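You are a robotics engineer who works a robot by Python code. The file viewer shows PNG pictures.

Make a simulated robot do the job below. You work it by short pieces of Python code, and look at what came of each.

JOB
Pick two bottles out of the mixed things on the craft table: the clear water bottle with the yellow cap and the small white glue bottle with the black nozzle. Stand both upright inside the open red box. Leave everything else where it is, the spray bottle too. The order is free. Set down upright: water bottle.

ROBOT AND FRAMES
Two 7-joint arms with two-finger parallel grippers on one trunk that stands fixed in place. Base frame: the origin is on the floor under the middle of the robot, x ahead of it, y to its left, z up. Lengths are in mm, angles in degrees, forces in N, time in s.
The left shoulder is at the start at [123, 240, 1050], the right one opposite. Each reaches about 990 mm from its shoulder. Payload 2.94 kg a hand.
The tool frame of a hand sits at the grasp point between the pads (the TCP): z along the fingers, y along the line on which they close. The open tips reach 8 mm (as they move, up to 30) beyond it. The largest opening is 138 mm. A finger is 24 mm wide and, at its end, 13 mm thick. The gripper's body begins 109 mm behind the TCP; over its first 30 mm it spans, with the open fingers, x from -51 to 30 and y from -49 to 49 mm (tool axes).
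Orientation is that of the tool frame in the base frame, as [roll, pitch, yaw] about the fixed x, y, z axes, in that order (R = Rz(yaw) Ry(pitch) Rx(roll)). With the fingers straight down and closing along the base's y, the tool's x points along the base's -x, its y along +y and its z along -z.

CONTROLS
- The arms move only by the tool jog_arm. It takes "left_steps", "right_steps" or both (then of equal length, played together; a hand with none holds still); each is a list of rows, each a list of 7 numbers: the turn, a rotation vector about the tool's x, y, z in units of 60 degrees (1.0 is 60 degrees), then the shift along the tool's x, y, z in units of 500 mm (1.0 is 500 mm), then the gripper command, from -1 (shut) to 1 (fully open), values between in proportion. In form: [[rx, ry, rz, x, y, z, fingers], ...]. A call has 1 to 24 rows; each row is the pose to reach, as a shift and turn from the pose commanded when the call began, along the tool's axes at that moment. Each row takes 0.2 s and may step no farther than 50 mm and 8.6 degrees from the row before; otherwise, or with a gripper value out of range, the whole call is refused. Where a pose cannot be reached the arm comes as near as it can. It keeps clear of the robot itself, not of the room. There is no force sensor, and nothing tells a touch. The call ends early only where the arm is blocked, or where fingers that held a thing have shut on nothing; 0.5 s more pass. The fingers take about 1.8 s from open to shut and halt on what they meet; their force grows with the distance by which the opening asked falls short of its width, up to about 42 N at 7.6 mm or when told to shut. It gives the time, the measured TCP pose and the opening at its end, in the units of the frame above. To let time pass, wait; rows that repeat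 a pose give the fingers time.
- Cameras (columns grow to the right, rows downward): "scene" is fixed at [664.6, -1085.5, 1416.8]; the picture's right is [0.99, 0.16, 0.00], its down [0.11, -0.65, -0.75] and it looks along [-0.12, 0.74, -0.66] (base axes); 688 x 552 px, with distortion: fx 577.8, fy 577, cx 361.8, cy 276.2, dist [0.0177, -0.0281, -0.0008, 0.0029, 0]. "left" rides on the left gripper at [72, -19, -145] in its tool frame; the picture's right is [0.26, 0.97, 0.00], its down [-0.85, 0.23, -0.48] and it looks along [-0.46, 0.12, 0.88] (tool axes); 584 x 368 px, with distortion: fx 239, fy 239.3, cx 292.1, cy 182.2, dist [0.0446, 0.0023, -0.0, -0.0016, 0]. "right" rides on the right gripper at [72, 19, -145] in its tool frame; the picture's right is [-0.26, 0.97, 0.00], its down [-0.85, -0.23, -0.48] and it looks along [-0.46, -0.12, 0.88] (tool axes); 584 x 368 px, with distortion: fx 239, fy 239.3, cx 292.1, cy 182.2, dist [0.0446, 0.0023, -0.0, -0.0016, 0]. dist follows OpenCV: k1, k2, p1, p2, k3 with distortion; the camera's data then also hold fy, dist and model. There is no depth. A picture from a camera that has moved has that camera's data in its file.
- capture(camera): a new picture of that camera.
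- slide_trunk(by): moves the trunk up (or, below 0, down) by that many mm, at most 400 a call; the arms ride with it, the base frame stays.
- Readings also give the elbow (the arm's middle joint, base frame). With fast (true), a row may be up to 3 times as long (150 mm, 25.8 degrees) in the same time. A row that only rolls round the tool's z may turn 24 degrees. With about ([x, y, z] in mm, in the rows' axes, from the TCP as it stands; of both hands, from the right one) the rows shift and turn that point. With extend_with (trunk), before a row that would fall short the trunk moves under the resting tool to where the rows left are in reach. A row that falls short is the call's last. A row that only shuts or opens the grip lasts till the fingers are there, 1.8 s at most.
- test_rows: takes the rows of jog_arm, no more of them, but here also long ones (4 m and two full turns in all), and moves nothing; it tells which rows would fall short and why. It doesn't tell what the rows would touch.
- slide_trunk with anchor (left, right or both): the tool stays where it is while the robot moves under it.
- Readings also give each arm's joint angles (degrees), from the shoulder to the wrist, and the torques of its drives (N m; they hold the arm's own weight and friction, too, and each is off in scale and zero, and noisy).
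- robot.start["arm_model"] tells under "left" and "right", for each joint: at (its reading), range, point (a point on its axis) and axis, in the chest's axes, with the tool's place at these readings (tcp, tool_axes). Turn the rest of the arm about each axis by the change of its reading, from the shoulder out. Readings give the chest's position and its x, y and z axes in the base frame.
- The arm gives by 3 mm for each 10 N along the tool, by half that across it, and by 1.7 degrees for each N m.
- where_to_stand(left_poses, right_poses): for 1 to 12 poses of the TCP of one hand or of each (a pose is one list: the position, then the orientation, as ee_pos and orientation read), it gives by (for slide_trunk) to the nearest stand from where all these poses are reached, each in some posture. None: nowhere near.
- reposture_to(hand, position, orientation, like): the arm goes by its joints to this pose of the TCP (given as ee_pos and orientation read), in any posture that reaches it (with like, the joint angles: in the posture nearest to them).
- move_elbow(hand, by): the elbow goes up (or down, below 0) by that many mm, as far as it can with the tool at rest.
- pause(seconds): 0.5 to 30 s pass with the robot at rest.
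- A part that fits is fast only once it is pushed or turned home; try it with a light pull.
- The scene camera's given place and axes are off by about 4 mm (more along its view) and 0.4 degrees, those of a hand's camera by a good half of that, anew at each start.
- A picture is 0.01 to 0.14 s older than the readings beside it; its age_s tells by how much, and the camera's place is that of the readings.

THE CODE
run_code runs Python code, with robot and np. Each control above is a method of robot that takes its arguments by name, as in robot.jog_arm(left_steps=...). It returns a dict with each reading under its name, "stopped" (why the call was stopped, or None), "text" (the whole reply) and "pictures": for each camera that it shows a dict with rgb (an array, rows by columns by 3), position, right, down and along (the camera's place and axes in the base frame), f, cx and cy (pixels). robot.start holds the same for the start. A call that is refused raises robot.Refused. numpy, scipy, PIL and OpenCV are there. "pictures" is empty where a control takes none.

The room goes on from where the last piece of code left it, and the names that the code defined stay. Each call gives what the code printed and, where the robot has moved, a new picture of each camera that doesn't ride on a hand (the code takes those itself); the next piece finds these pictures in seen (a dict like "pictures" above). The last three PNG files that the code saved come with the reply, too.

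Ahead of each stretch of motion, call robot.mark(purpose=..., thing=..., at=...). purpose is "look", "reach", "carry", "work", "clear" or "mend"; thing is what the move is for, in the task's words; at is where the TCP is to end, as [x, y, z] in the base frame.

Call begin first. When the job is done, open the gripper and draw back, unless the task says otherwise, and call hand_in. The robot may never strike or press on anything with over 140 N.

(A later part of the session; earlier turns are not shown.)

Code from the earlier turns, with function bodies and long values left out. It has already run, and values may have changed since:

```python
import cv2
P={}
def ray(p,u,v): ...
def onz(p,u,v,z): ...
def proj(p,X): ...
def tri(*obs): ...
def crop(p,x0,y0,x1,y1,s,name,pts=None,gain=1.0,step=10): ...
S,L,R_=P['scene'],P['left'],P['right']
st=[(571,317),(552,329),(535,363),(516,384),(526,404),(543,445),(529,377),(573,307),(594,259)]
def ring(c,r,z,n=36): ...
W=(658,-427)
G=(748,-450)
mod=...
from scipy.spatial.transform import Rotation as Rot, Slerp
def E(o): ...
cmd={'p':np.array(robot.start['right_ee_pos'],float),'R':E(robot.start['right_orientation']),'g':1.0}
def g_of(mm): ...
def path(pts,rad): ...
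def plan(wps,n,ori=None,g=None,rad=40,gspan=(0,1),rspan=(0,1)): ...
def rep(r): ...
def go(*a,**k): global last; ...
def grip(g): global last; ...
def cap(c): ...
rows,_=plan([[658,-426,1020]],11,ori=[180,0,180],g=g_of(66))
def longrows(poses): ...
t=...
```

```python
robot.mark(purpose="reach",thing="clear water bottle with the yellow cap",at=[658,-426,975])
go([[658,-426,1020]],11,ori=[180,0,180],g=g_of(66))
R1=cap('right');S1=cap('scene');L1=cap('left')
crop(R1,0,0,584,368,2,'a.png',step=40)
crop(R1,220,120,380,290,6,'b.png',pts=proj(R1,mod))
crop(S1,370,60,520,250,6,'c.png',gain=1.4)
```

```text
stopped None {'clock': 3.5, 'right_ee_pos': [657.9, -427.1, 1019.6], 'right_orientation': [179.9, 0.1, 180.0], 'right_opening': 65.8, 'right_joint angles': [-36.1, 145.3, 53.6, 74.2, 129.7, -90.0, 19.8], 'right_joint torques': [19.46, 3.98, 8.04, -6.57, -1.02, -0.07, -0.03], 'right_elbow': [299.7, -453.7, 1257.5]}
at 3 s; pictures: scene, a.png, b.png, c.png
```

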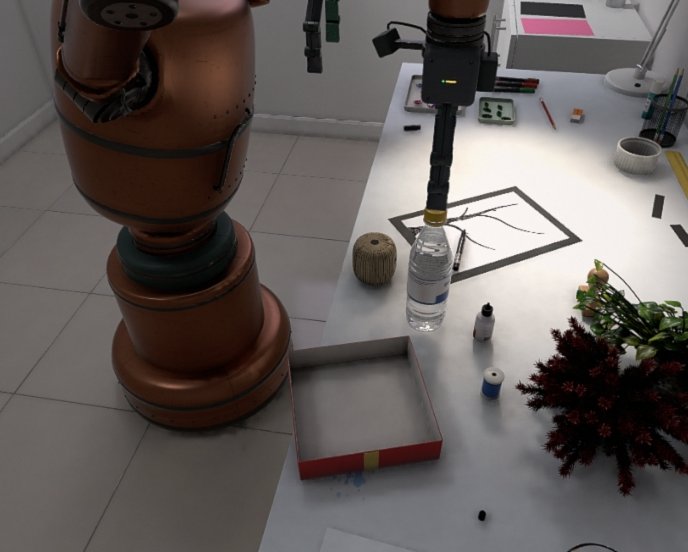

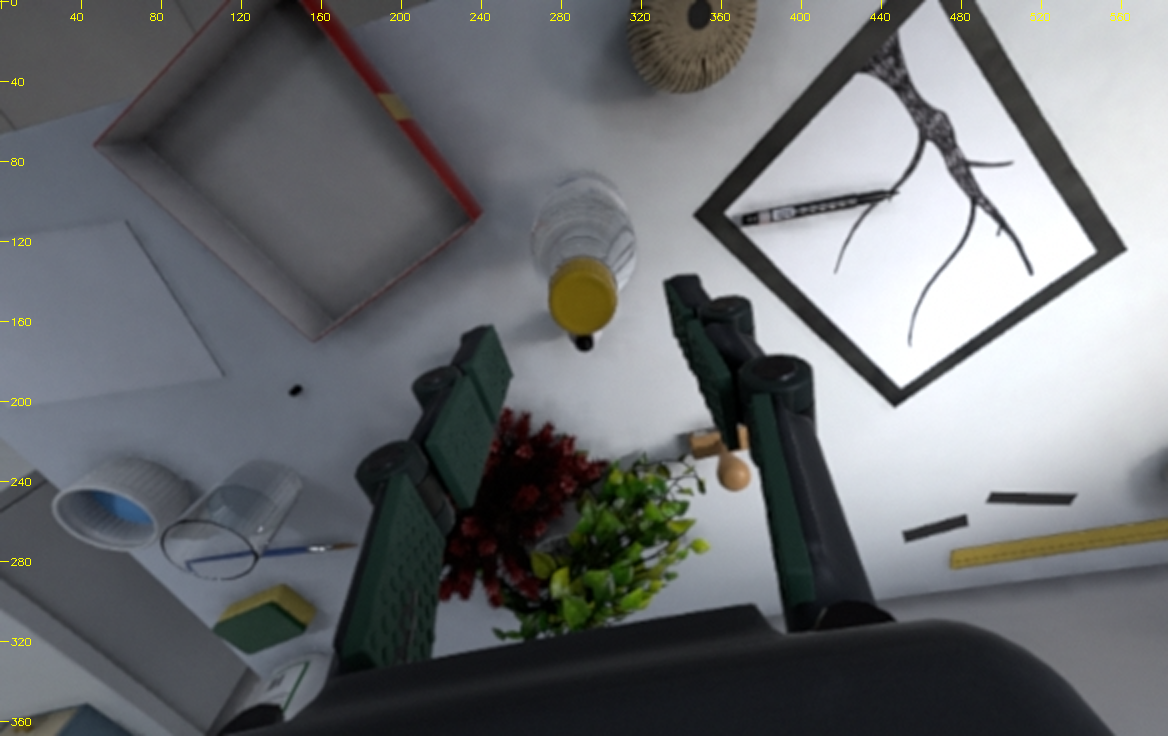

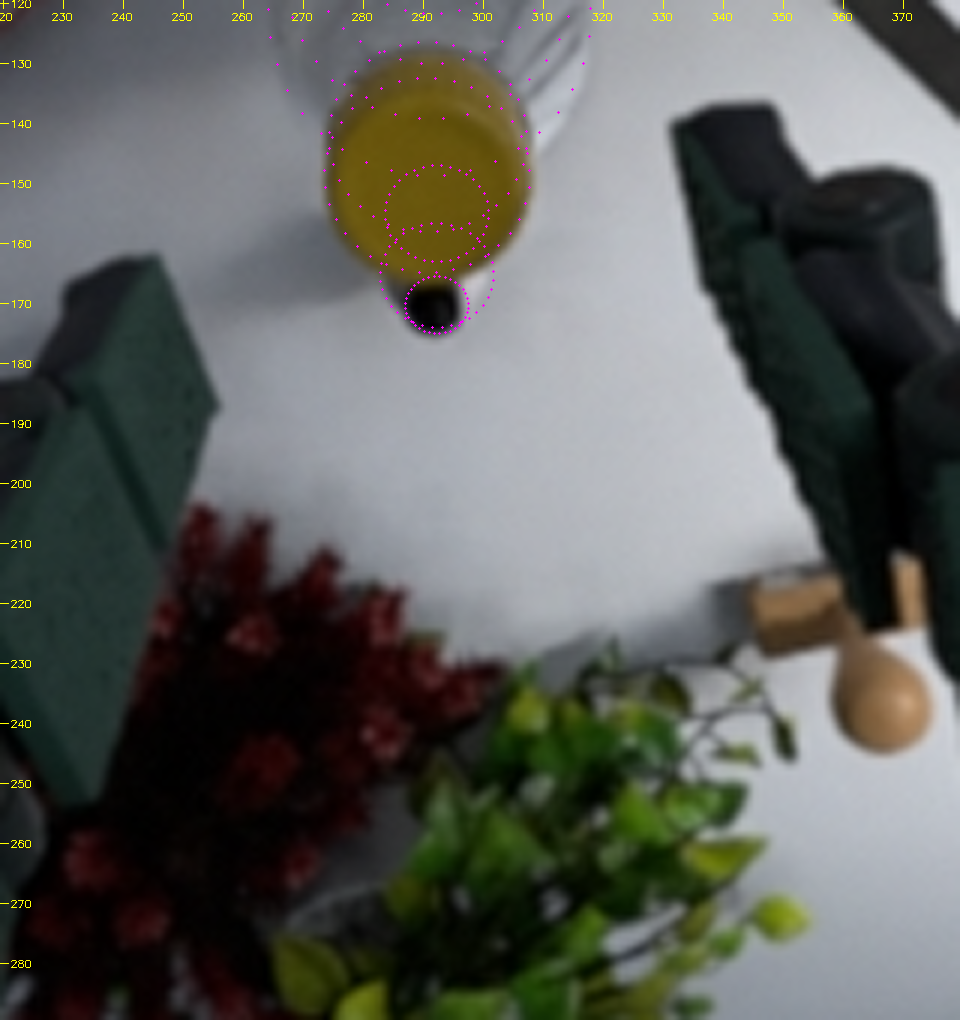

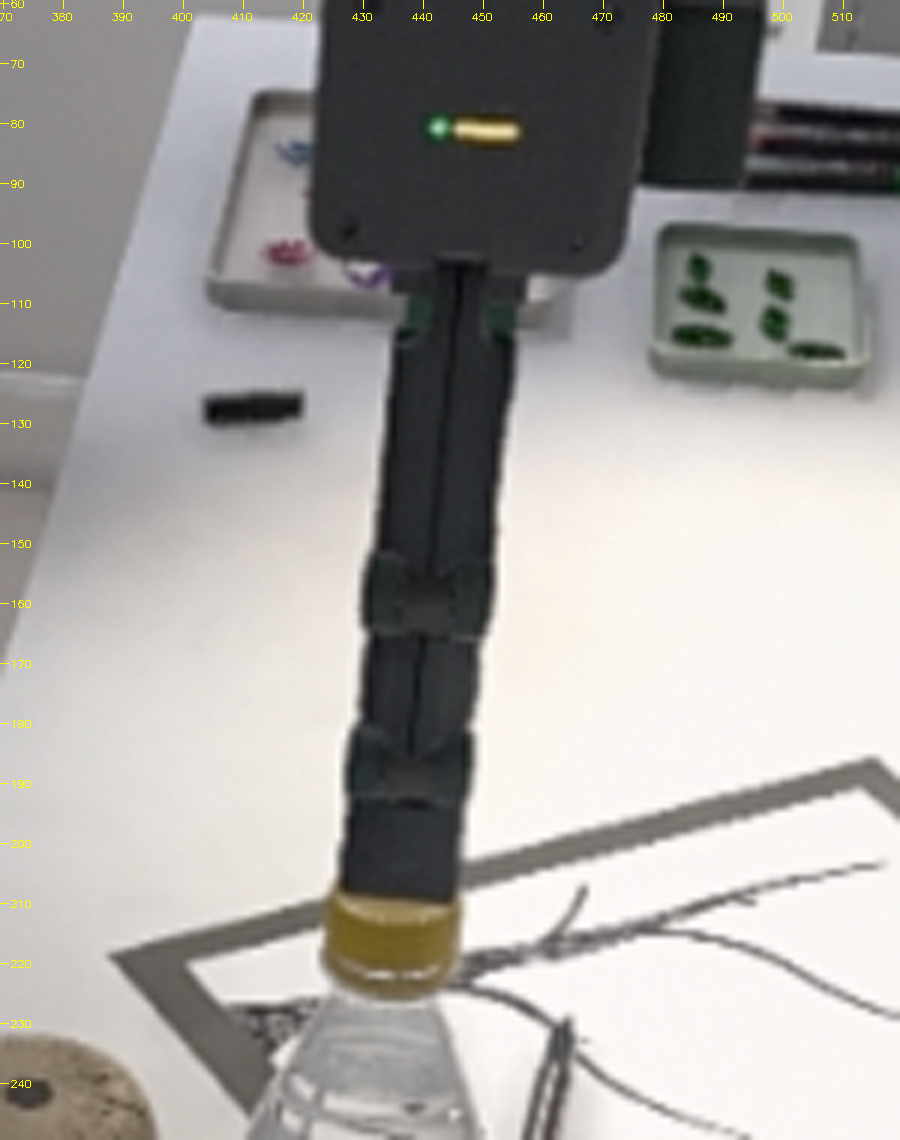

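```python
for z in [986,990,994,998]:
    a=onz(R1,246,162,z);b=onz(R1,331.5,140,z);print(z,a.round(1),b.round(1),np.linalg.norm(a-b).round(1))
print('cap',tri((S,435.5,207.7),(R_,399.5,309),(R1,291,150)),tri((R_,399.5,309),(R1,291,150)))
print('B',tri((S,408.5,335.3),(R_,326.5,230),(R1,237,110)))
print('C',tri((S,442,439.3),(R_,260,265),(R1,157.5,170.5)))
print('D',tri((S,297.5,461.5),(R1,46.5,72)))
print('f4',tri((R_,402.3,220.3),(R1,346.3,107)))
print('f2',tri((S,582,240.3),(L,204.3,282.3),(R1,447.5,203)))
print('f3',tri((S,515.3,185.8),(L,278.3,262.8),(R1,563.5,124.3)))
o,d=ray(S1,436,209.5);print('tip in scene',[ (o+d*(y-o[1])/d[1]).round(1) for y in (-460,-466,-473)])
crop(L1,0,100,300,368,3,'a.png',step=20,gain=1.4)
```

```text
986 [ 652.2 -463.   986. ] [ 652.2 -392.3  986. ] 70.6
990 [ 650.8 -461.7  990. ] [ 650.7 -392.7  990. ] 69.1
994 [ 649.3 -460.5  994. ] [ 649.3 -393.   994. ] 67.5
998 [ 647.8 -459.2  998. ] [ 647.8 -393.3  998. ] 65.9
cap (array([ 658.2, -426.9,  967.8]), [1.2, 1.4, 0.3]) (array([ 659.4, -427.2,  965.6]), [0.2, 0.2])
B (array([ 638.3, -506.4,  794.7]), [1.7, 2.2, 0.8])
C (array([ 697.1, -673. ,  795.1]), [1.1, 2.1, 1.5])
D (array([ 529.8, -731.7,  797.6]), [0.6, 0.6])
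f4 (array([ 688.2, -339.9,  752.5]), [0.3, 0.3])
f2 (array([ 932.4, -170.5,  748.4]), [2.4, 3.2, 2.1])
f3 (array([815.7,   1.7, 748.6]), [2.5, 3.6, 1.7])
tip in scene [array([ 659.6, -460. ,  989. ]), array([ 659.7, -466. ,  993.1]), array([ 659.7, -473. ,  997.9])]
at 3 s; pictures: a.png
```

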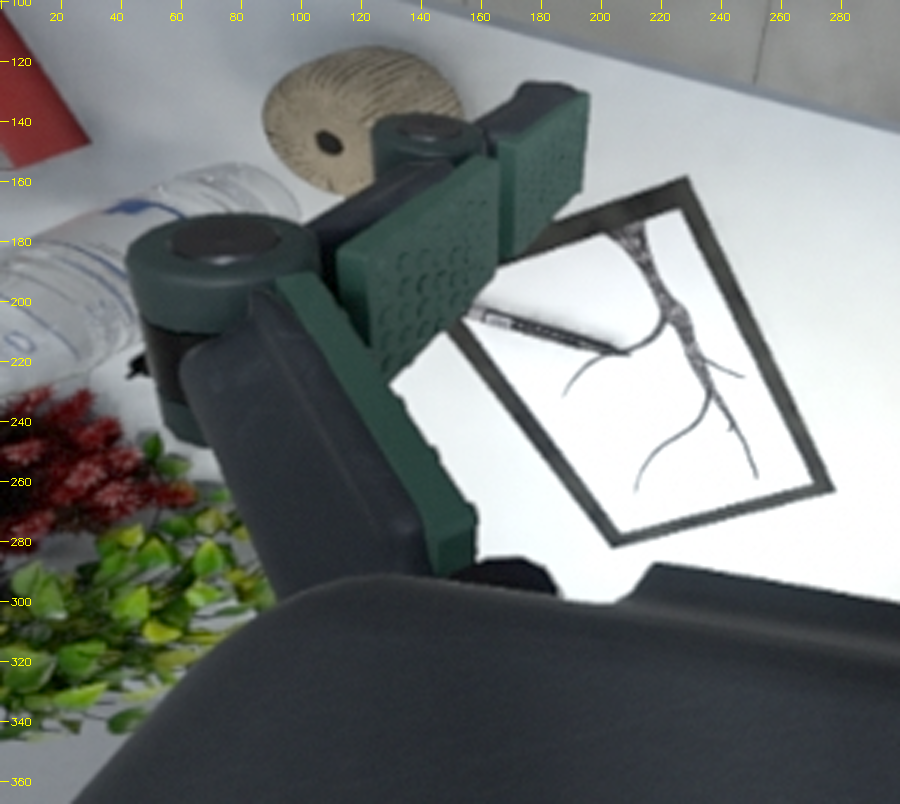

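```python
go([[658,-426.5,974]],5,g=g_of(52))
grip(-1)
R2=cap('right');S2=cap('scene')
crop(R2,220,100,380,270,6,'b.png',pts=proj(R2,mod))
crop(S2,380,190,520,360,6,'c.png',gain=1.2,pts=proj(S2,mod))
```

```text
stopped None {'clock': 4.8, 'right_ee_pos': [657.7, -426.8, 973.7], 'right_orientation': [-179.9, -0.2, 179.8], 'right_opening': 51.5, 'right_joint angles': [-40.9, 142.9, 56.5, 79.1, 126.2, -85.8, 22.3], 'right_joint torques': [19.38, 2.42, 8.32, -5.98, -1.18, 0.07, 0.03], 'right_elbow': [304.1, -472.2, 1238.2]}
stopped None {'clock': 6.8, 'right_ee_pos': [658.7, -425.2, 972.1], 'right_orientation': [-179.8, -0.2, 179.8], 'right_opening': 31.2, 'right_joint angles': [-40.9, 142.9, 56.4, 79.3, 126.2, -85.8, 22.5], 'right_joint torques': [21.48, 2.31, 8.98, -6.49, -1.15, -0.02, 0.02], 'right_elbow': [304.1, -472.2, 1238.2]}
at 7 s; pictures: scene, b.png, c.png
```

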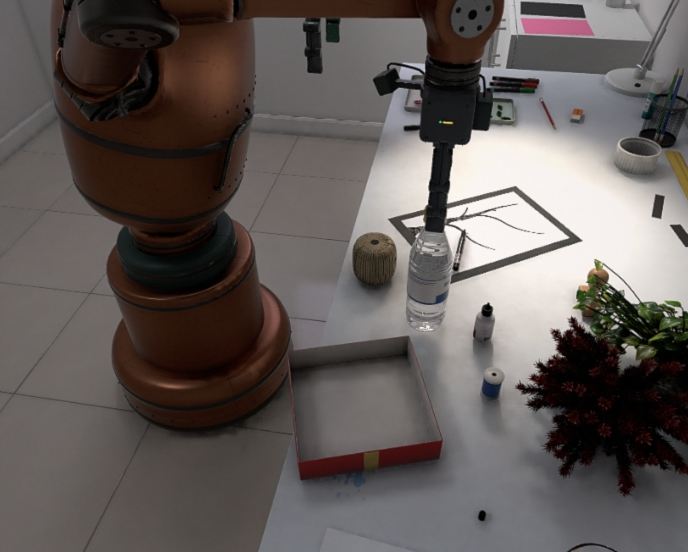

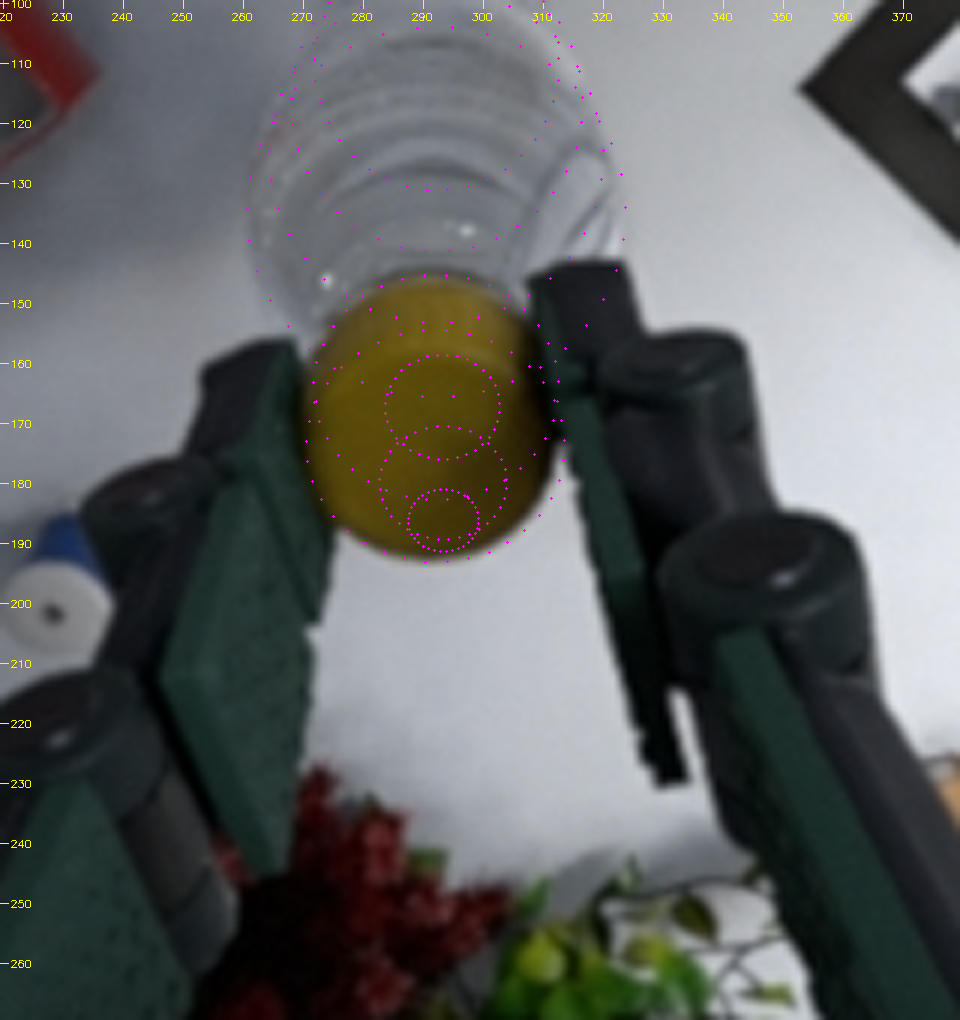

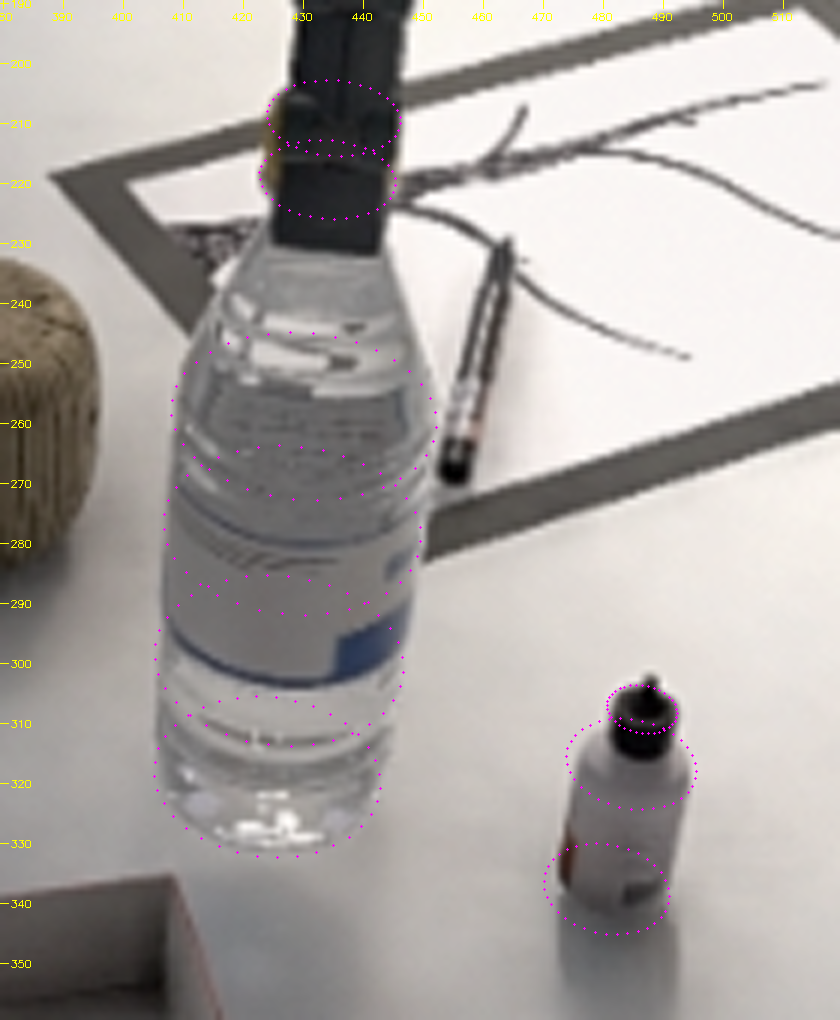

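```python
o,d=ray(S,407,353.5);print('inner floor corner',o+d*(-506.5-o[1])/d[1], onz(S,408.5,335.3,795.5))
robot.mark(purpose="carry",thing="clear water bottle with the yellow cap",at=[565,-659,975])
go([[658,-426.5,1056],[565,-659,1056],[565,-659,990]],21,rad=45)
R3=cap('right');S3=cap('scene')
dl=np.array(last['right_ee_pos'])-np.array([658.7,-425.2,972.1])
mod3=mod[:36*6]+dl
crop(R3,130,0,480,270,3,'b.png',pts=proj(R3,mod3),step=20)
crop(S3,275,270,455,490,5,'c.png',gain=1.3,pts=proj(S3,mod3))
```

```text
inner floor corner [ 638.91199179 -506.5         757.05696704] [ 638.98981811 -505.03328713  795.5       ]
stopped None {'clock': 11.3, 'right_ee_pos': [563.5, -659.3, 990.6], 'right_orientation': [-179.8, -0.2, 179.9], 'right_opening': 30.8, 'right_joint angles': [-38.0, 125.0, 51.8, 68.7, 117.0, -95.6, -1.9], 'right_joint torques': [17.05, 10.81, 10.0, -5.06, -1.53, 0.06, 0.03], 'right_elbow': [225.4, -552.1, 1205.7]}
at 11 s; pictures: scene, b.png, c.png
```

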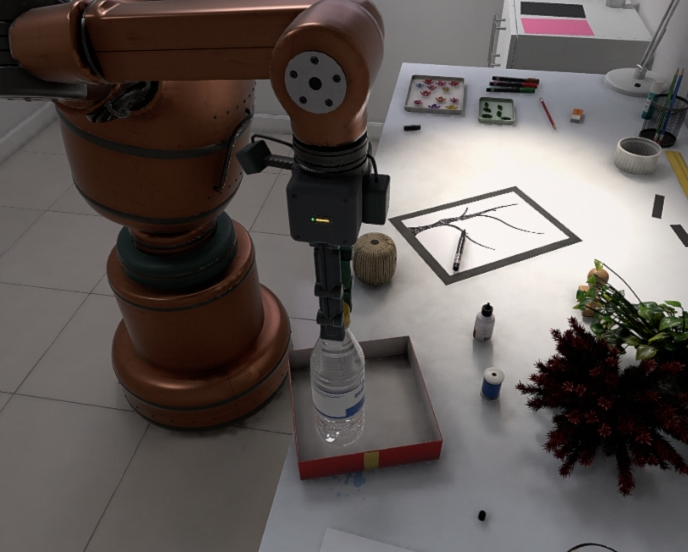

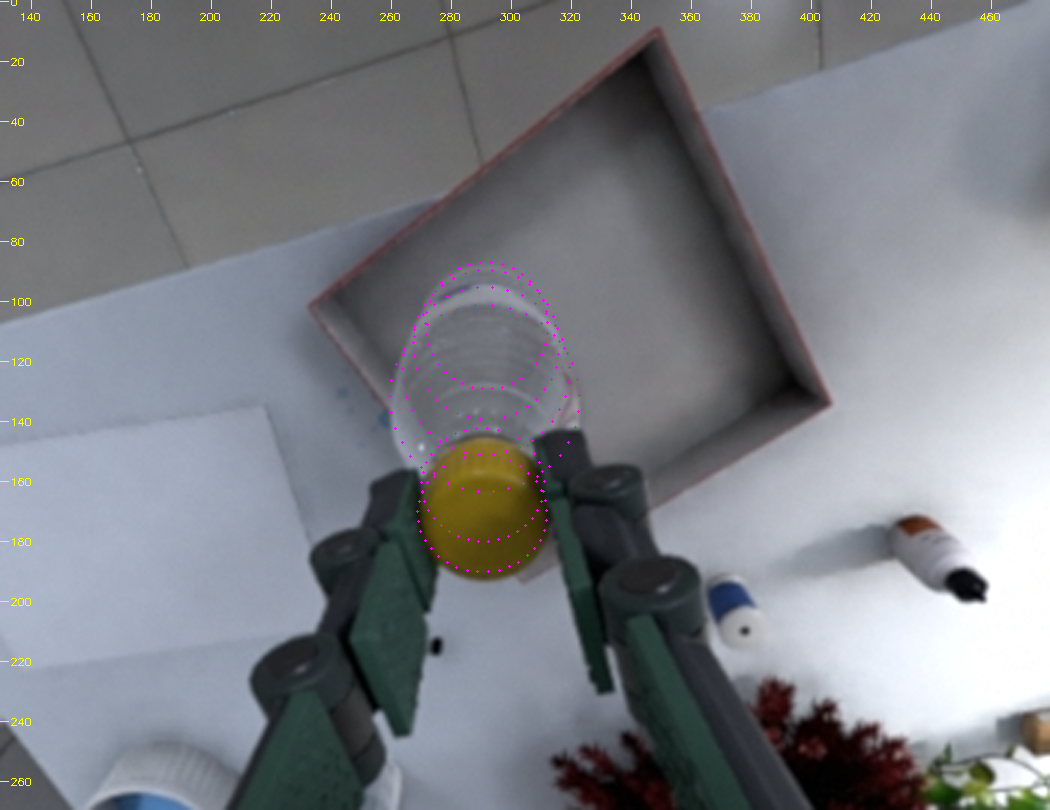

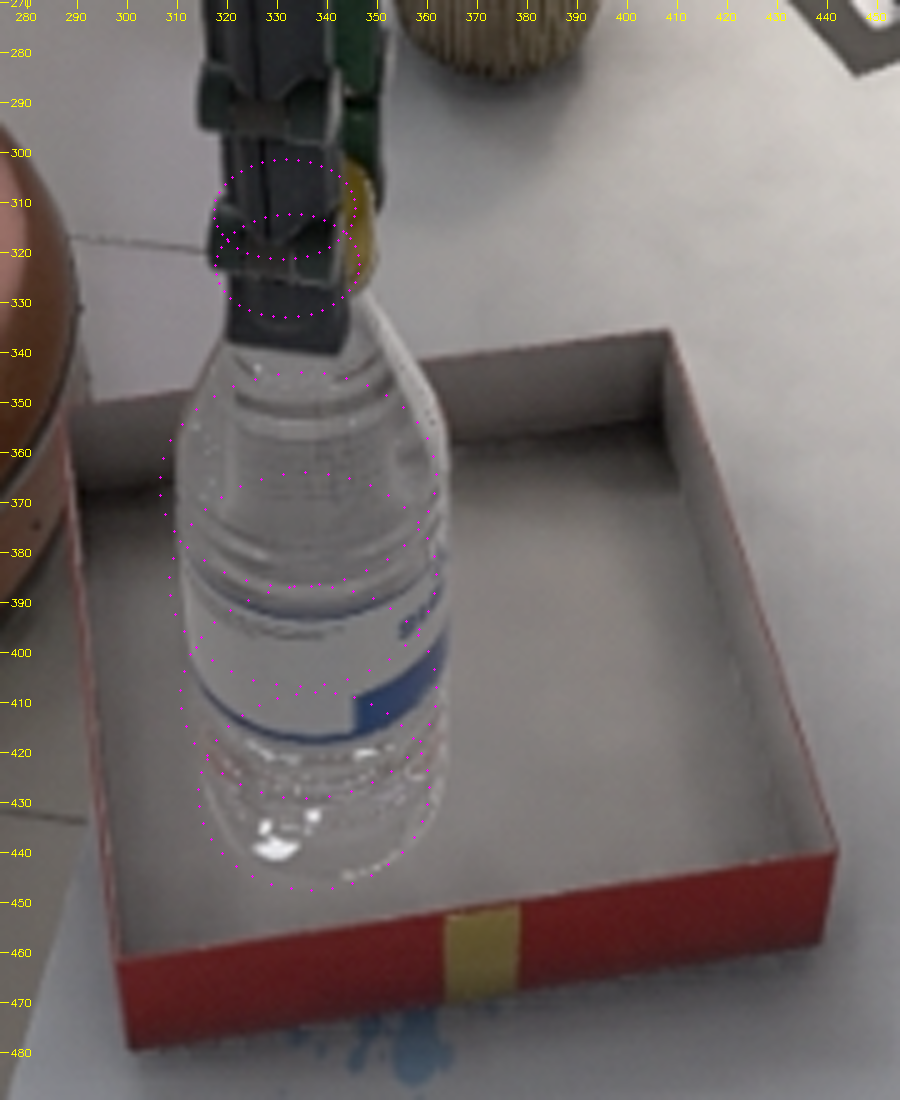

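```python
go([[565,-659,975]],5)
R4=cap('right');S4=cap('scene')
def shift(a,b,x0,y0,x1,y1,m=15):
    A=cv2.resize(a['rgb'][y0:y1,x0:x1],None,fx=6,fy=6,interpolation=cv2.INTER_CUBIC)
    B=cv2.resize(b['rgb'][y0-m:y1+m,x0-m:x1+m],None,fx=6,fy=6,interpolation=cv2.INTER_CUBIC)
    r=cv2.matchTemplate(B,A,cv2.TM_CCOEFF_NORMED);_,v,_,l=cv2.minMaxLoc(r);return np.array(l)/6-m,v
print('label shift',shift(S3,S4,325,395,358,421),'expected for 15 mm',np.diff(proj(S3,[[570,-690,822],[570,-690,807]]),axis=0))
print('body shift',shift(S3,S4,305,210,340,230),'expected',np.diff(proj(S3,[[565,-700,1122],[565,-700,1107]]),axis=0))
crop(R4,130,0,480,270,3,'b.png',step=20)
crop(S4,275,270,455,490,5,'c.png',gain=1.3)
crop(R4,420,160,490,220,12,'a.png')
```

```text
stopped None {'clock': 12.5, 'right_ee_pos': [565.4, -657.9, 975.9], 'right_orientation': [-179.8, -0.3, 179.9], 'right_opening': 30.8, 'right_joint angles': [-38.7, 124.4, 51.2, 70.4, 117.0, -93.7, -1.3], 'right_joint torques': [15.64, 11.0, 9.75, -5.1, -1.23, 0.16, -0.03], 'right_elbow': [223.2, -554.4, 1201.4]}
label shift (array([0.5, 6. ]), 0.9640665650367737) expected for 15 mm [[0.35406676 7.13219596]]
body shift (array([ 1.        , 12.66666667]), 0.987223744392395) expected [[ 0.83612671 13.87478944]]
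at 13 s; pictures: scene, b.png, c.png, a.png
```

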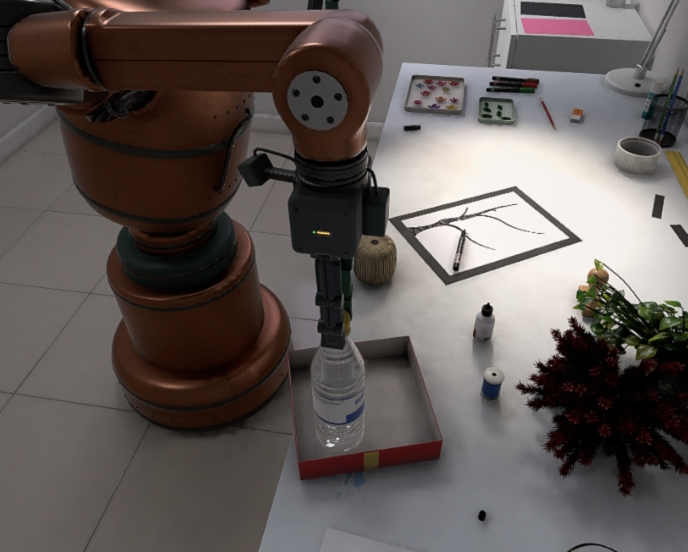

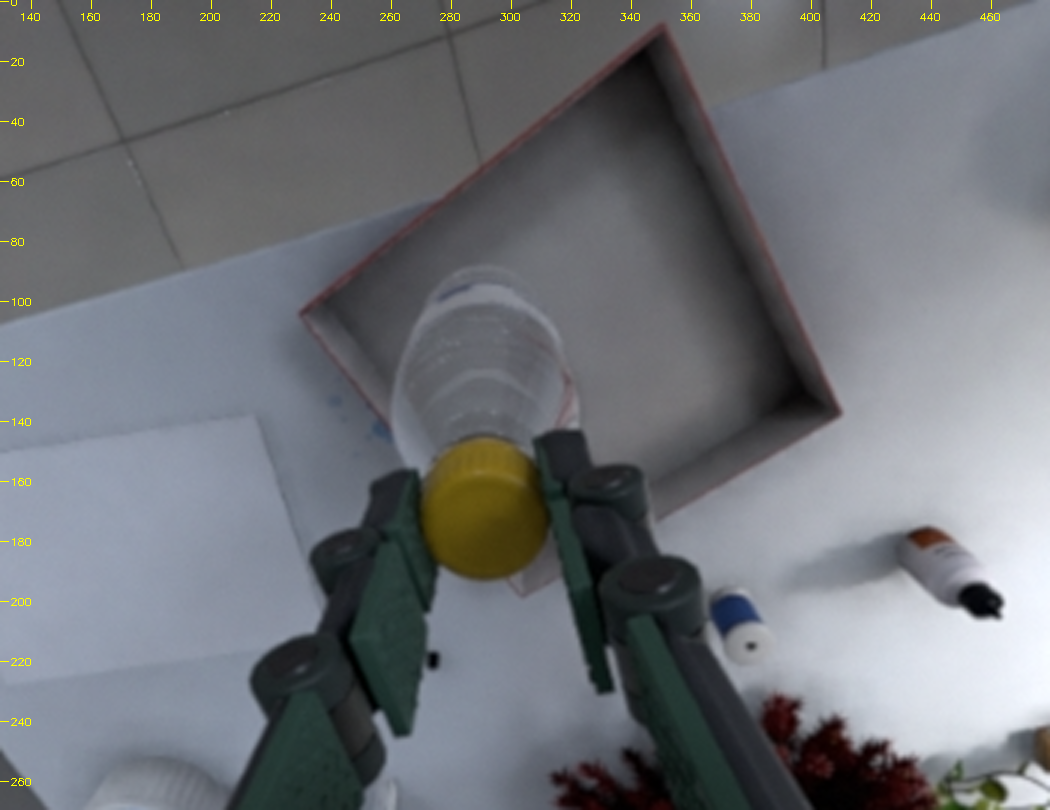

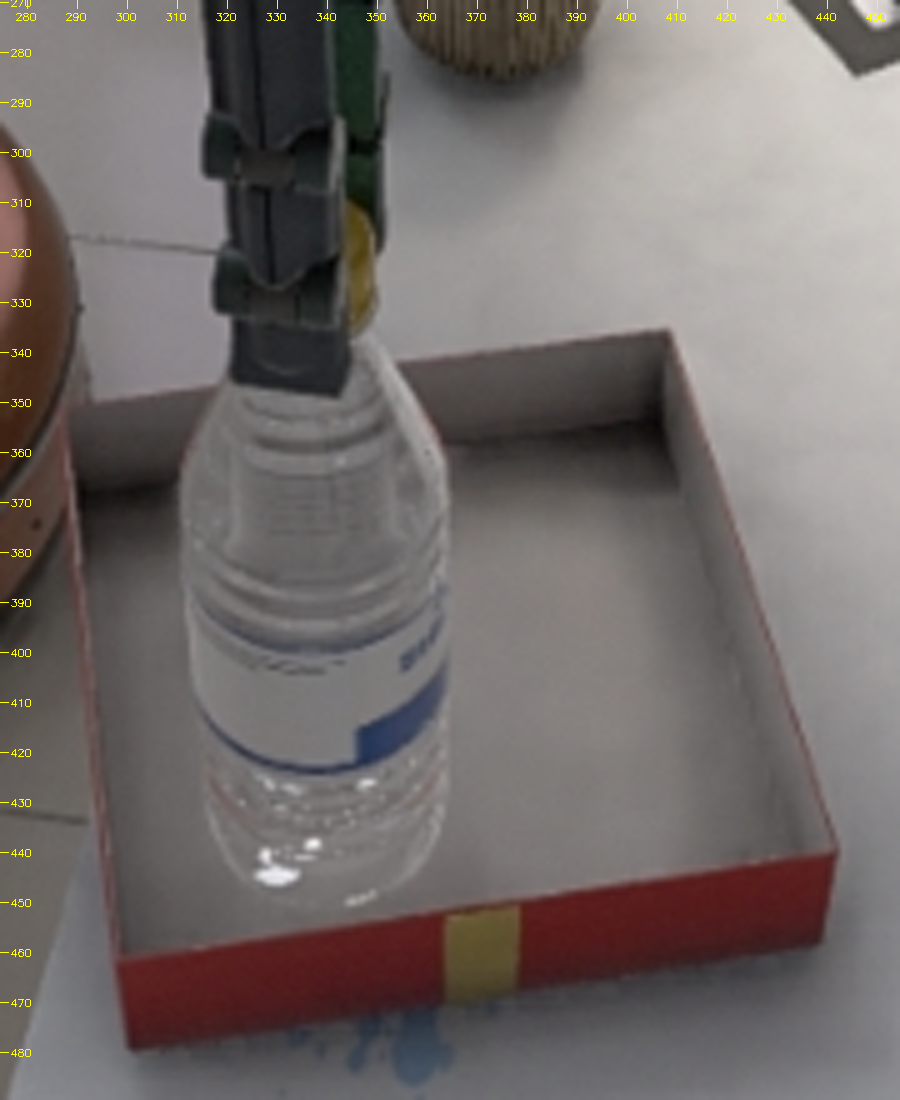

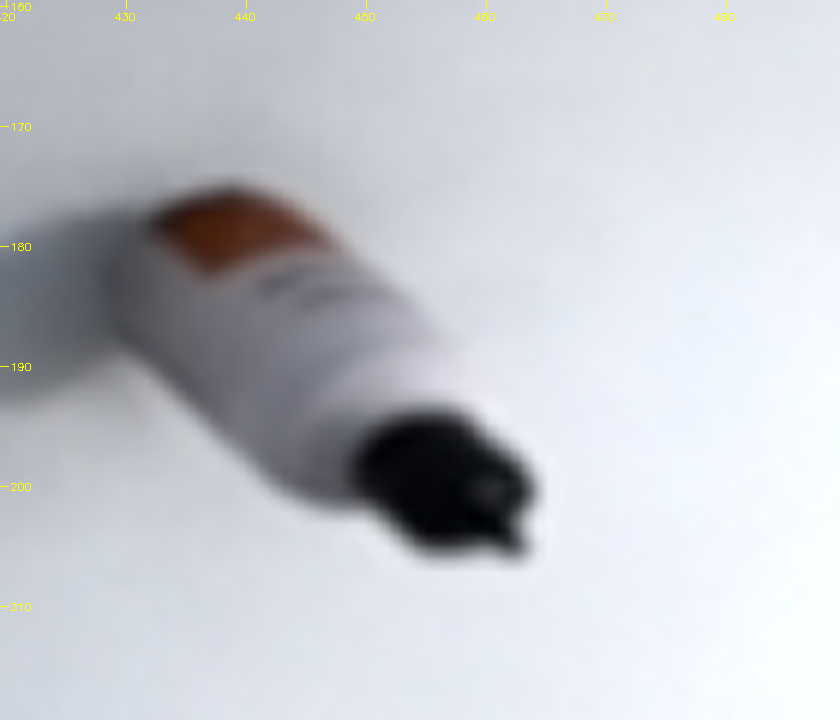

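```python
robot.mark(purpose="clear",thing="clear water bottle with the yellow cap",at=[565,-659,1030])
grip(g_of(60))
R5=cap('right');S5=cap('scene')
print('label shift on release',shift(S4,S5,325,401,358,427))
print('tip',tri((S,488,302.5),(R4,462.7,205.3),(L,42,225.3)),tri((R4,462.7,205.3),(R1,291.5,173.5)))
print('capmid',tri((S,486.8,309.8),(R4,456,199.5),(R1,291.5,170.3)),tri((R4,456,199.5),(R1,291.5,170.3)))
G=(750,-448)
gm=np.vstack([ring(G,14,753),ring(G,14,797),ring(G,8,806),ring(G,8,816),[[*G,825]]])
crop(R5,420,160,490,220,10,'a.png',pts=proj(R5,gm))
crop(S5,460,290,510,350,12,'b.png',pts=proj(S5,gm))
crop(R5,130,0,480,270,3,'c.png',step=20)
```

```text
stopped None {'clock': 13.5, 'right_ee_pos': [565.7, -658.7, 975.8], 'right_orientation': [-179.9, -0.3, 179.9], 'right_opening': 59.6, 'right_joint angles': [-38.9, 124.5, 51.1, 70.3, 117.2, -93.6, -1.4], 'right_joint torques': [13.93, 10.49, 8.75, -4.86, -1.11, 0.01, -0.04], 'right_elbow': [221.2, -555.4, 1197.7]}
label shift on release (array([-0.16666667,  0.5       ]), 0.9645498991012573)
tip (array([ 749.3, -449.9,  822.2]), [3.2, 3.6, 3.5]) (array([ 750.9, -452.2,  822.4]), [0.8, 0.8])
capmid (array([ 749.1, -452.5,  811.6]), [1.8, 2.5, 0.9]) (array([ 751.9, -452.4,  806.5]), [0.0, 0.0])
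at 14 s; pictures: scene, a.png, b.png, c.png
```

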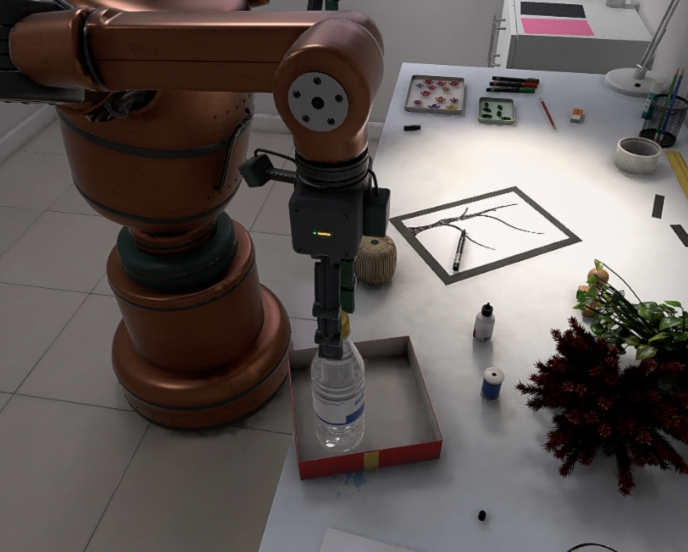

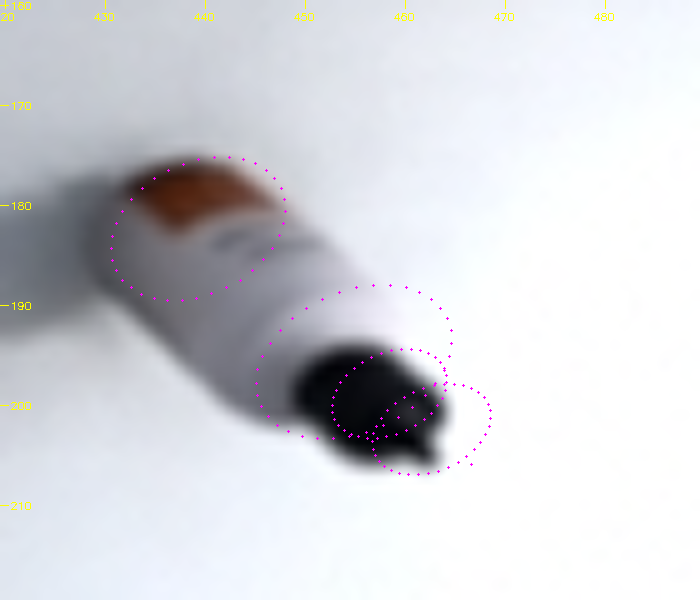

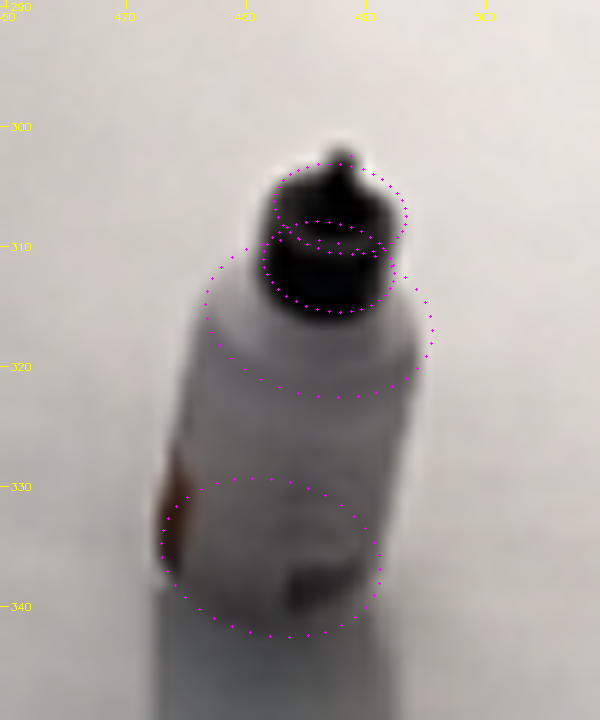

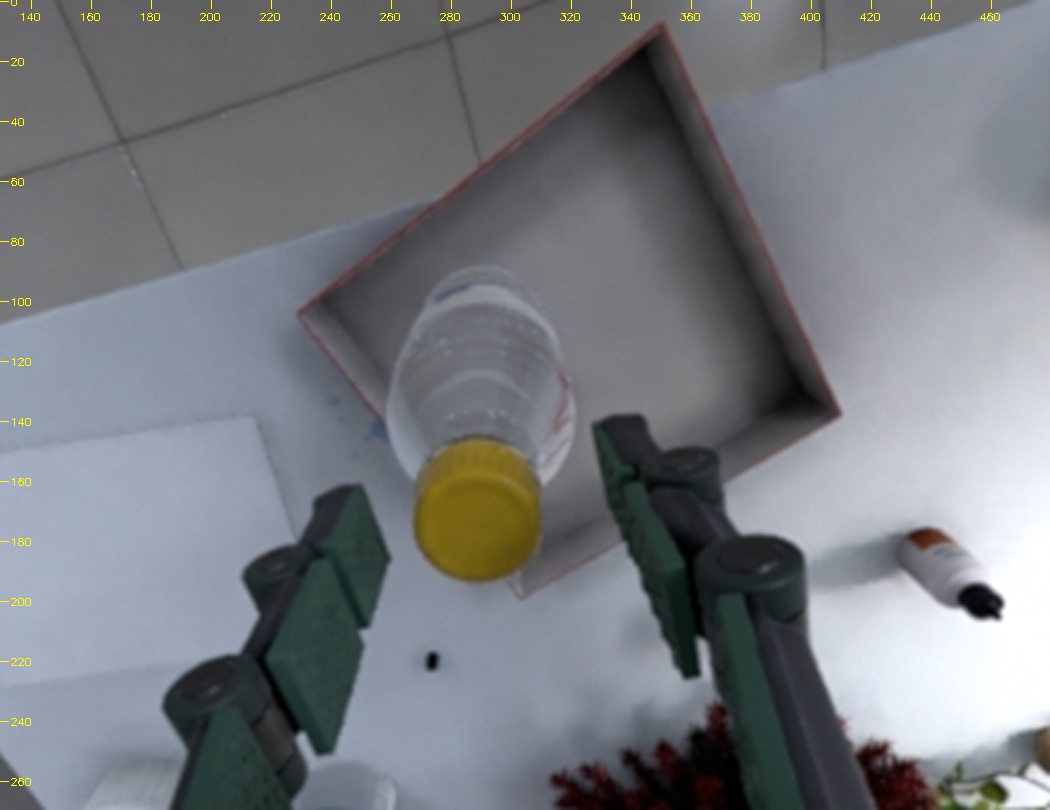

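```python
def handpts(p,o,op=60):
    pts=[]
    for z in np.arange(-200,-108,10):
        for x in (-51,30):
            for y in (-49,49): pts.append([x,y,z])
    for z in np.arange(-100,30,8):
        for x in (-15,15):
            for y in (-1,1): pts.append([x,y*(op/2+(25 if z<-15 else 15)),z])
    return E(o).apply(np.array(pts,float))+np.array(p)
hp=handpts([750,-451,797],[180,0,-161])
crop(S5,400,0,688,420,2,'a.png',pts=proj(S5,hp),step=40)
print('water cap now',onz(R5,289,173,970), onz(R2,290.7,173,967.5))
rows,_=plan([[565,-659,1050],[750,-451,970],[750,-451,866]],16,ori=[180,0,-161],rad=45,rspan=(.15,.9))
print(robot.test_rows(right_steps=rows)['text'])
for r in rows[:7]: print((cmd['p']+cmd['R'].apply(np.array(r[3:6])*500)).round(1))
```

```text
water cap now [ 564.06777018 -661.70965549  970.        ] [ 656.30391239 -427.50081047  967.5       ]
right hand would fall short: row 10, 11, 12, 13, 14, 15, 16 (row 10: joint 1, 2 at its end (1 is at the shoulder); short by 32.0 mm and 2.0 degrees; another posture of the arm reaches the last pose; with extend_with the robot looks for a place from which the rows are in reach)
[ 565.  -659.   979.2]
[ 565.  -659.   991.5]
[ 565.2 -658.8 1011.6]
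[ 572.2 -650.9 1035.6]
[ 593.2 -627.3 1037.8]
[ 617.2 -600.3 1027.4]
[ 643.2 -571.1 1016.2]
at 14 s; pictures: scene, a.png
```

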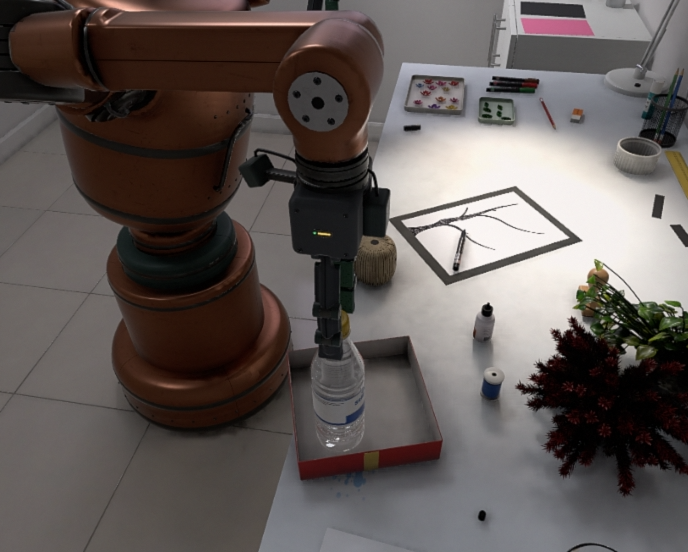

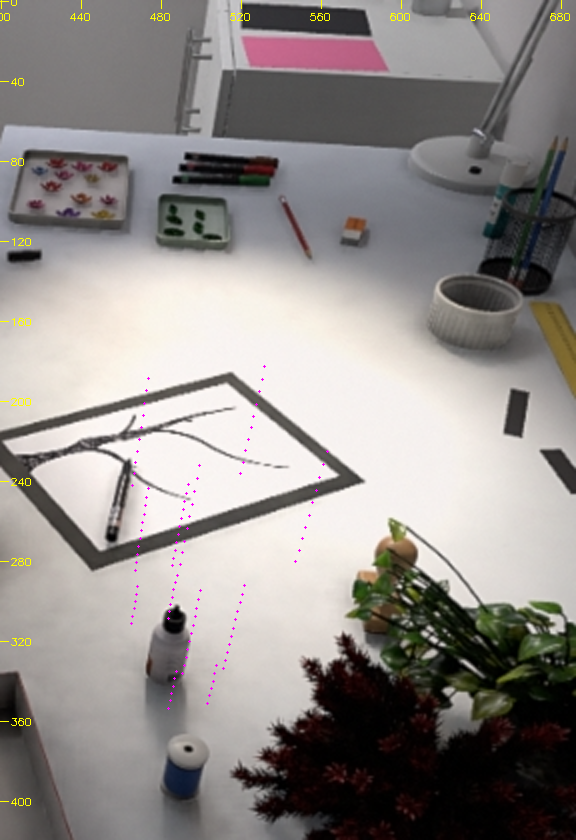

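```python
print(last['text'])
from scipy.optimize import least_squares
am=robot.start['arm_model']['right']
def fk(q,rd=None):
    rd=rd or last
    Rm=np.eye(3);t=np.zeros(3);js=[]
    for i in range(7):
        a=np.array(am['axis'][i]);a=a/np.linalg.norm(a);p=np.array(am['point'][i])
        js.append(Rm@p+t)
        Ri=Rot.from_rotvec(a*np.radians(q[i]-am['at'][i])).as_matrix()
        t=t+Rm@(p-Ri@p);Rm=Rm@Ri
    C=np.array(rd['chest axes']).T;c=np.array(rd['chest position'])
    return c+C@(Rm@np.array(am['tcp'])+t), C@Rm@np.array(am['tool_axes']).T, np.array([c+C@j for j in js])
q0=np.array(last['right_joint angles']);print(fk(q0)[0],fk(q0)[1].round(2),fk(q0)[2].round(0))
lo,hi=np.array(am['range']).T
def ik(p,o,qs,w=0.01,rd=None):
    Rt=E(o)
    def f(q):
        a,b,_=fk(q,rd);return np.r_[a-p,5*(Rt.inv()*Rot.from_matrix(b)).as_rotvec(degrees=True),w*(q-qs)]
    s=least_squares(f,np.clip(qs,lo+1.1,hi-1.1),bounds=(lo+1,hi-1));return s.x,np.linalg.norm(s.fun[:6])
rng=np.random.default_rng(0)
for p in ([750,-451,866],[750,-451,797]):
    q,e=ik(p,[180,0,-161],q0);print(p,'near',q.round(0),round(e,1),fk(q)[2][3].round(0))
    sols=[]
    for i in range(25):
        q,e=ik(p,[180,0,-161],np.r_[rng.uniform(lo[:4],hi[:4]),q0[4:]])
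        if e<.5: sols.append(q)
    for q in sorted(sols,key=lambda q:q[0]): print('  ',q.round(0),fk(q)[2][3].round(0))
```

```text
clock: 13.5
left_ee_pos: [426.7, -71.0, 1036.7]
left_orientation: [180.0, 0.0, 180.0]
left_opening: 138.1
left_joint angles: [113.8, 29.1, -50.7, 92.8, -73.9, 113.2, -85.6]
left_joint torques: [22.11, 5.51, 10.26, -7.05, 1.03, 0.32, -0.44]
left_elbow: [483.6, 239.9, 1149.2]
right_ee_pos: [565.7, -658.7, 975.8]
right_orientation: [-179.9, -0.3, 179.9]
right_opening: 59.6
right_joint angles: [-38.9, 124.5, 51.1, 70.3, 117.2, -93.6, -1.4]
right_joint torques: [13.93, 10.49, 8.75, -4.86, -1.11, 0.01, -0.04]
right_elbow: [221.2, -555.4, 1197.7]
right joints allow a turn about the tool's z of: [190.0, -170.0]
trunk travel left (down, up): [-201.0, 533.0]
chest position: [78.9, -0.1, 1029.8]
chest axes: [[0.9763, 0.0001, -0.2163], [0.0, 1.0, 0.0004], [0.2163, -0.0004, 0.9763]]
[ 565.10228691 -657.14344662  976.03411384] [[-1.    0.   -0.01]
 [ 0.    1.   -0.  ]
 [ 0.01 -0.   -1.  ]] [[  98. -175. 1026.]
 [  86. -247. 1033.]
 [ 118. -342. 1084.]
 [ 225. -554. 1199.]
 [ 334. -585. 1220.]
 [ 567. -657. 1233.]
 [ 566. -657. 1178.]]
[750, -451, 866] near [-65. 146.  73.  70. 115. -77.   0.] 31.7 [ 352. -476. 1163.]
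   [  76.   56.  -29.   69.   69. -114.    1.] [ 417. -473.  993.]
   [  76.   56.  -29.   69.   69. -114.    1.] [ 417. -473.  993.]
   [  76.   56.  -29.   69.   69. -114.    1.] [ 417. -473.  993.]
   [  76.   56.  -29.   69.   69. -114.    1.] [ 417. -473.  993.]
   [  76.   56.  -29.   69.   69. -114.    1.] [ 417. -473.  993.]
   [  76.   56.  -29.   69.   69. -114.    1.] [ 417. -473.  993.]
   [  76.   56.  -29.   69.   69. -114.    1.] [ 417. -473.  993.]
   [  76.   56.  -29.   69.   69. -114.    1.] [ 417. -473.  993.]
   [  80.   62.  -41.   70.   79. -108.    3.] [ 407. -488. 1023.]
   [  81.   63.  -44.   70.   81. -106.    4.] [ 405. -491. 1031.]
   [ 90.  68. -63.  71.  93. -97.   4.] [ 397. -498. 1077.]
   [ 92.  69. -67.  71.  95. -96.   4.] [ 396. -497. 1085.]
   [ 93.  69. -69.  71.  96. -95.   4.] [ 396. -497. 1089.]
   [  93.   15.   62.   48.  -50. -114.  -51.] [ 498. -244. 1001.]
   [101.  70. -84.  71. 103. -89.   3.] [ 394. -492. 1122.]
   [102.  70. -85.  71. 104. -89.   3.] [ 393. -491. 1124.]
   [124.  21. 129.  69.  61.  78. 106.] [ 477. -226. 1179.]
   [128.  25. 138.  68.  52.  73. 110.] [ 467. -246. 1203.]
[750, -451, 797] near [-65. 146.  64.  75. 117. -66.   1.] 41.4 [ 352. -478. 1159.]
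   [  67.   49.  -19.   69.   57. -114.   -3.] [ 414. -454.  929.]
   [  67.   49.  -19.   69.   57. -114.   -3.] [ 414. -454.  929.]
   [  67.   49.  -19.   69.   57. -114.   -3.] [ 414. -454.  929.]
   [  67.   49.  -19.   69.   57. -114.   -3.] [ 414. -454.  929.]
   [  67.   49.  -19.   69.   57. -114.   -3.] [ 414. -454.  929.]
   [  67.   49.  -19.   69.   57. -114.   -3.] [ 414. -454.  929.]
   [  67.   50.  -20.   70.   58. -113.   -2.] [ 413. -457.  932.]
   [  71.   57.  -34.   71.   71. -106.    2.] [ 403. -484.  969.]
   [  72.   59.  -37.   71.   74. -104.    3.] [ 401. -488.  978.]
   [ 77.  64. -50.  72.  83. -98.   5.] [ 397. -499. 1013.]
   [ 92.  69. -79.  73.  99. -85.   4.] [ 395. -499. 1081.]
   [ 93.  69. -81.  72.  99. -84.   4.] [ 396. -498. 1085.]
   [ 95.  69. -83.  72. 101. -83.   4.] [ 396. -497. 1090.]
   [ 95.  69. -84.  72. 101. -83.   4.] [ 396. -496. 1092.]
   [100.  69. -92.  72. 105. -80.   3.] [ 398. -491. 1108.]
   [104.  69. -99.  72. 109. -77.   2.] [ 400. -485. 1123.]
   [ 113.   66. -116.   71.  119.  -70.   -1.] [ 407. -463. 1156.]
   [118.  17. 129.  71.  69.  75. 103.] [ 490. -218. 1134.]
   [123.  24. 140.  70.  56.  68. 108.] [ 481. -245. 1168.]
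   [123.  24. 141.  70.  56.  68. 108.] [ 480. -245. 1169.]
at 14 s; pictures: none, as the robot has not moved
```

```python
Gxy=np.array([750,-451.]);Pxy=np.array([608.5,-567.5])
def tcp_for(xy,z,o,back=16): return np.array([*xy,z])-E(o).apply([0,0,back])
for pit in (12,16,20,25):
    o=[180,pit,155]
    gp=tcp_for(Gxy,780,o);pl=tcp_for(Pxy,783,o)
    poses=[[565,-659,1035,180,0,180],[*gp[:2],970,*o],[*gp[:2],866,*o],[*gp,*o],[*gp[:2],880,*o],[*pl[:2],880,*o],[*pl,*o],[*pl[:2],1030,*o]]
    print(pit,robot.test_rows(right_steps=[[float(x) for x in r] for r in longrows(poses)])['text'])
    rows,_=plan([[565,-659,1050],[*gp[:2],970],[*gp[:2],866]],16,ori=o,rad=45,rspan=(.15,.85))
    print('   ',robot.test_rows(right_steps=rows)['text'])
    q=q0
    for p in poses:
        q,e=ik(p[:3],p[3:],q);print('    ',q.round(0),round(e,1))
print('knuckle',[ (E(last['right_orientation']).inv().apply(onz(R5,184,232,975.8+h)-np.array(last['right_ee_pos']))).round(0) for h in (25,35,45)])
print('distal knuckle',[ (E(last['right_orientation']).inv().apply(onz(R5,210.5,191,975.8+h)-np.array(last['right_ee_pos']))).round(0) for h in (-5,0,5)])
```

```text
12 every row is in reach
    every row is in reach
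     [ -36.  128.   53.   62.  118. -101.   -4.] 0.0
     [-57. 146.  75.  69. 109. -82.  47.] 0.0
     [-64. 145.  72.  76. 106. -70.  51.] 0.0
     [-65. 146.  63.  80. 106. -59.  54.] 7.2
     [-59. 146.  65.  76. 110. -69.  50.] 0.0
     [-55. 118.  66.  99. 100. -73.  48.] 0.0
     [-63. 120.  61. 101.  97. -61.  51.] 0.0
     [-44. 121.  73.  88. 105. -93.  43.] 0.0
16 every row is in reach
    every row is in reach
     [ -36.  128.   53.   62.  118. -101.   -4.] 0.0
     [-46. 146.  57.  76. 114. -72.  49.] 0.0
     [-53. 146.  54.  82. 110. -60.  54.] 0.0
     [-63. 146.  59.  84. 103. -55.  58.] 0.0
     [-56. 144.  61.  82. 107. -64.  55.] 0.0
     [-52. 116.  62. 104.  96. -70.  51.] 0.0
     [-59. 118.  57. 105.  91. -57.  55.] 0.0
     [-41. 118.  71.  93. 103. -90.  46.] 0.0
20 every row is in reach
    every row is in reach
     [ -36.  128.   53.   62.  118. -101.   -4.] 0.0
     [-42. 144.  53.  82. 111. -67.  53.] 0.0
     [-49. 145.  49.  88. 105. -55.  60.] 0.0
     [-57. 146.  50.  89.  99. -48.  64.] 0.0
     [-50. 143.  53.  88. 104. -58.  59.] 0.0
     [-46. 113.  55. 108.  91. -67.  55.] 0.0
     [-53. 116.  49. 110.  85. -54.  60.] 0.0
     [-35. 116.  65.  98. 100. -87.  48.] 0.0
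25 every row is in reach
    every row is in reach
     [ -36.  128.   53.   62.  118. -101.   -4.] 0.0
     [-41. 141.  54.  89. 102. -64.  60.] 0.0
     [-49. 141.  50.  95.  95. -52.  68.] 0.0
     [-56. 144.  48.  95.  88. -45.  74.] 0.0
     [-49. 141.  51.  94.  95. -54.  67.] 0.0
     [-46. 110.  55. 113.  83. -64.  60.] 0.0
     [-53. 114.  48. 114.  75. -51.  67.] 0.0
     [-35. 112.  66. 104.  94. -84.  51.] 0.0
knuckle [array([ -7., -75., -25.]), array([ -0., -67., -35.]), array([  6., -59., -45.])]
distal knuckle [array([  3., -62.,   5.]), array([  5., -59.,   0.]), array([  7., -57.,  -5.])]
at 14 s; pictures: scene
```

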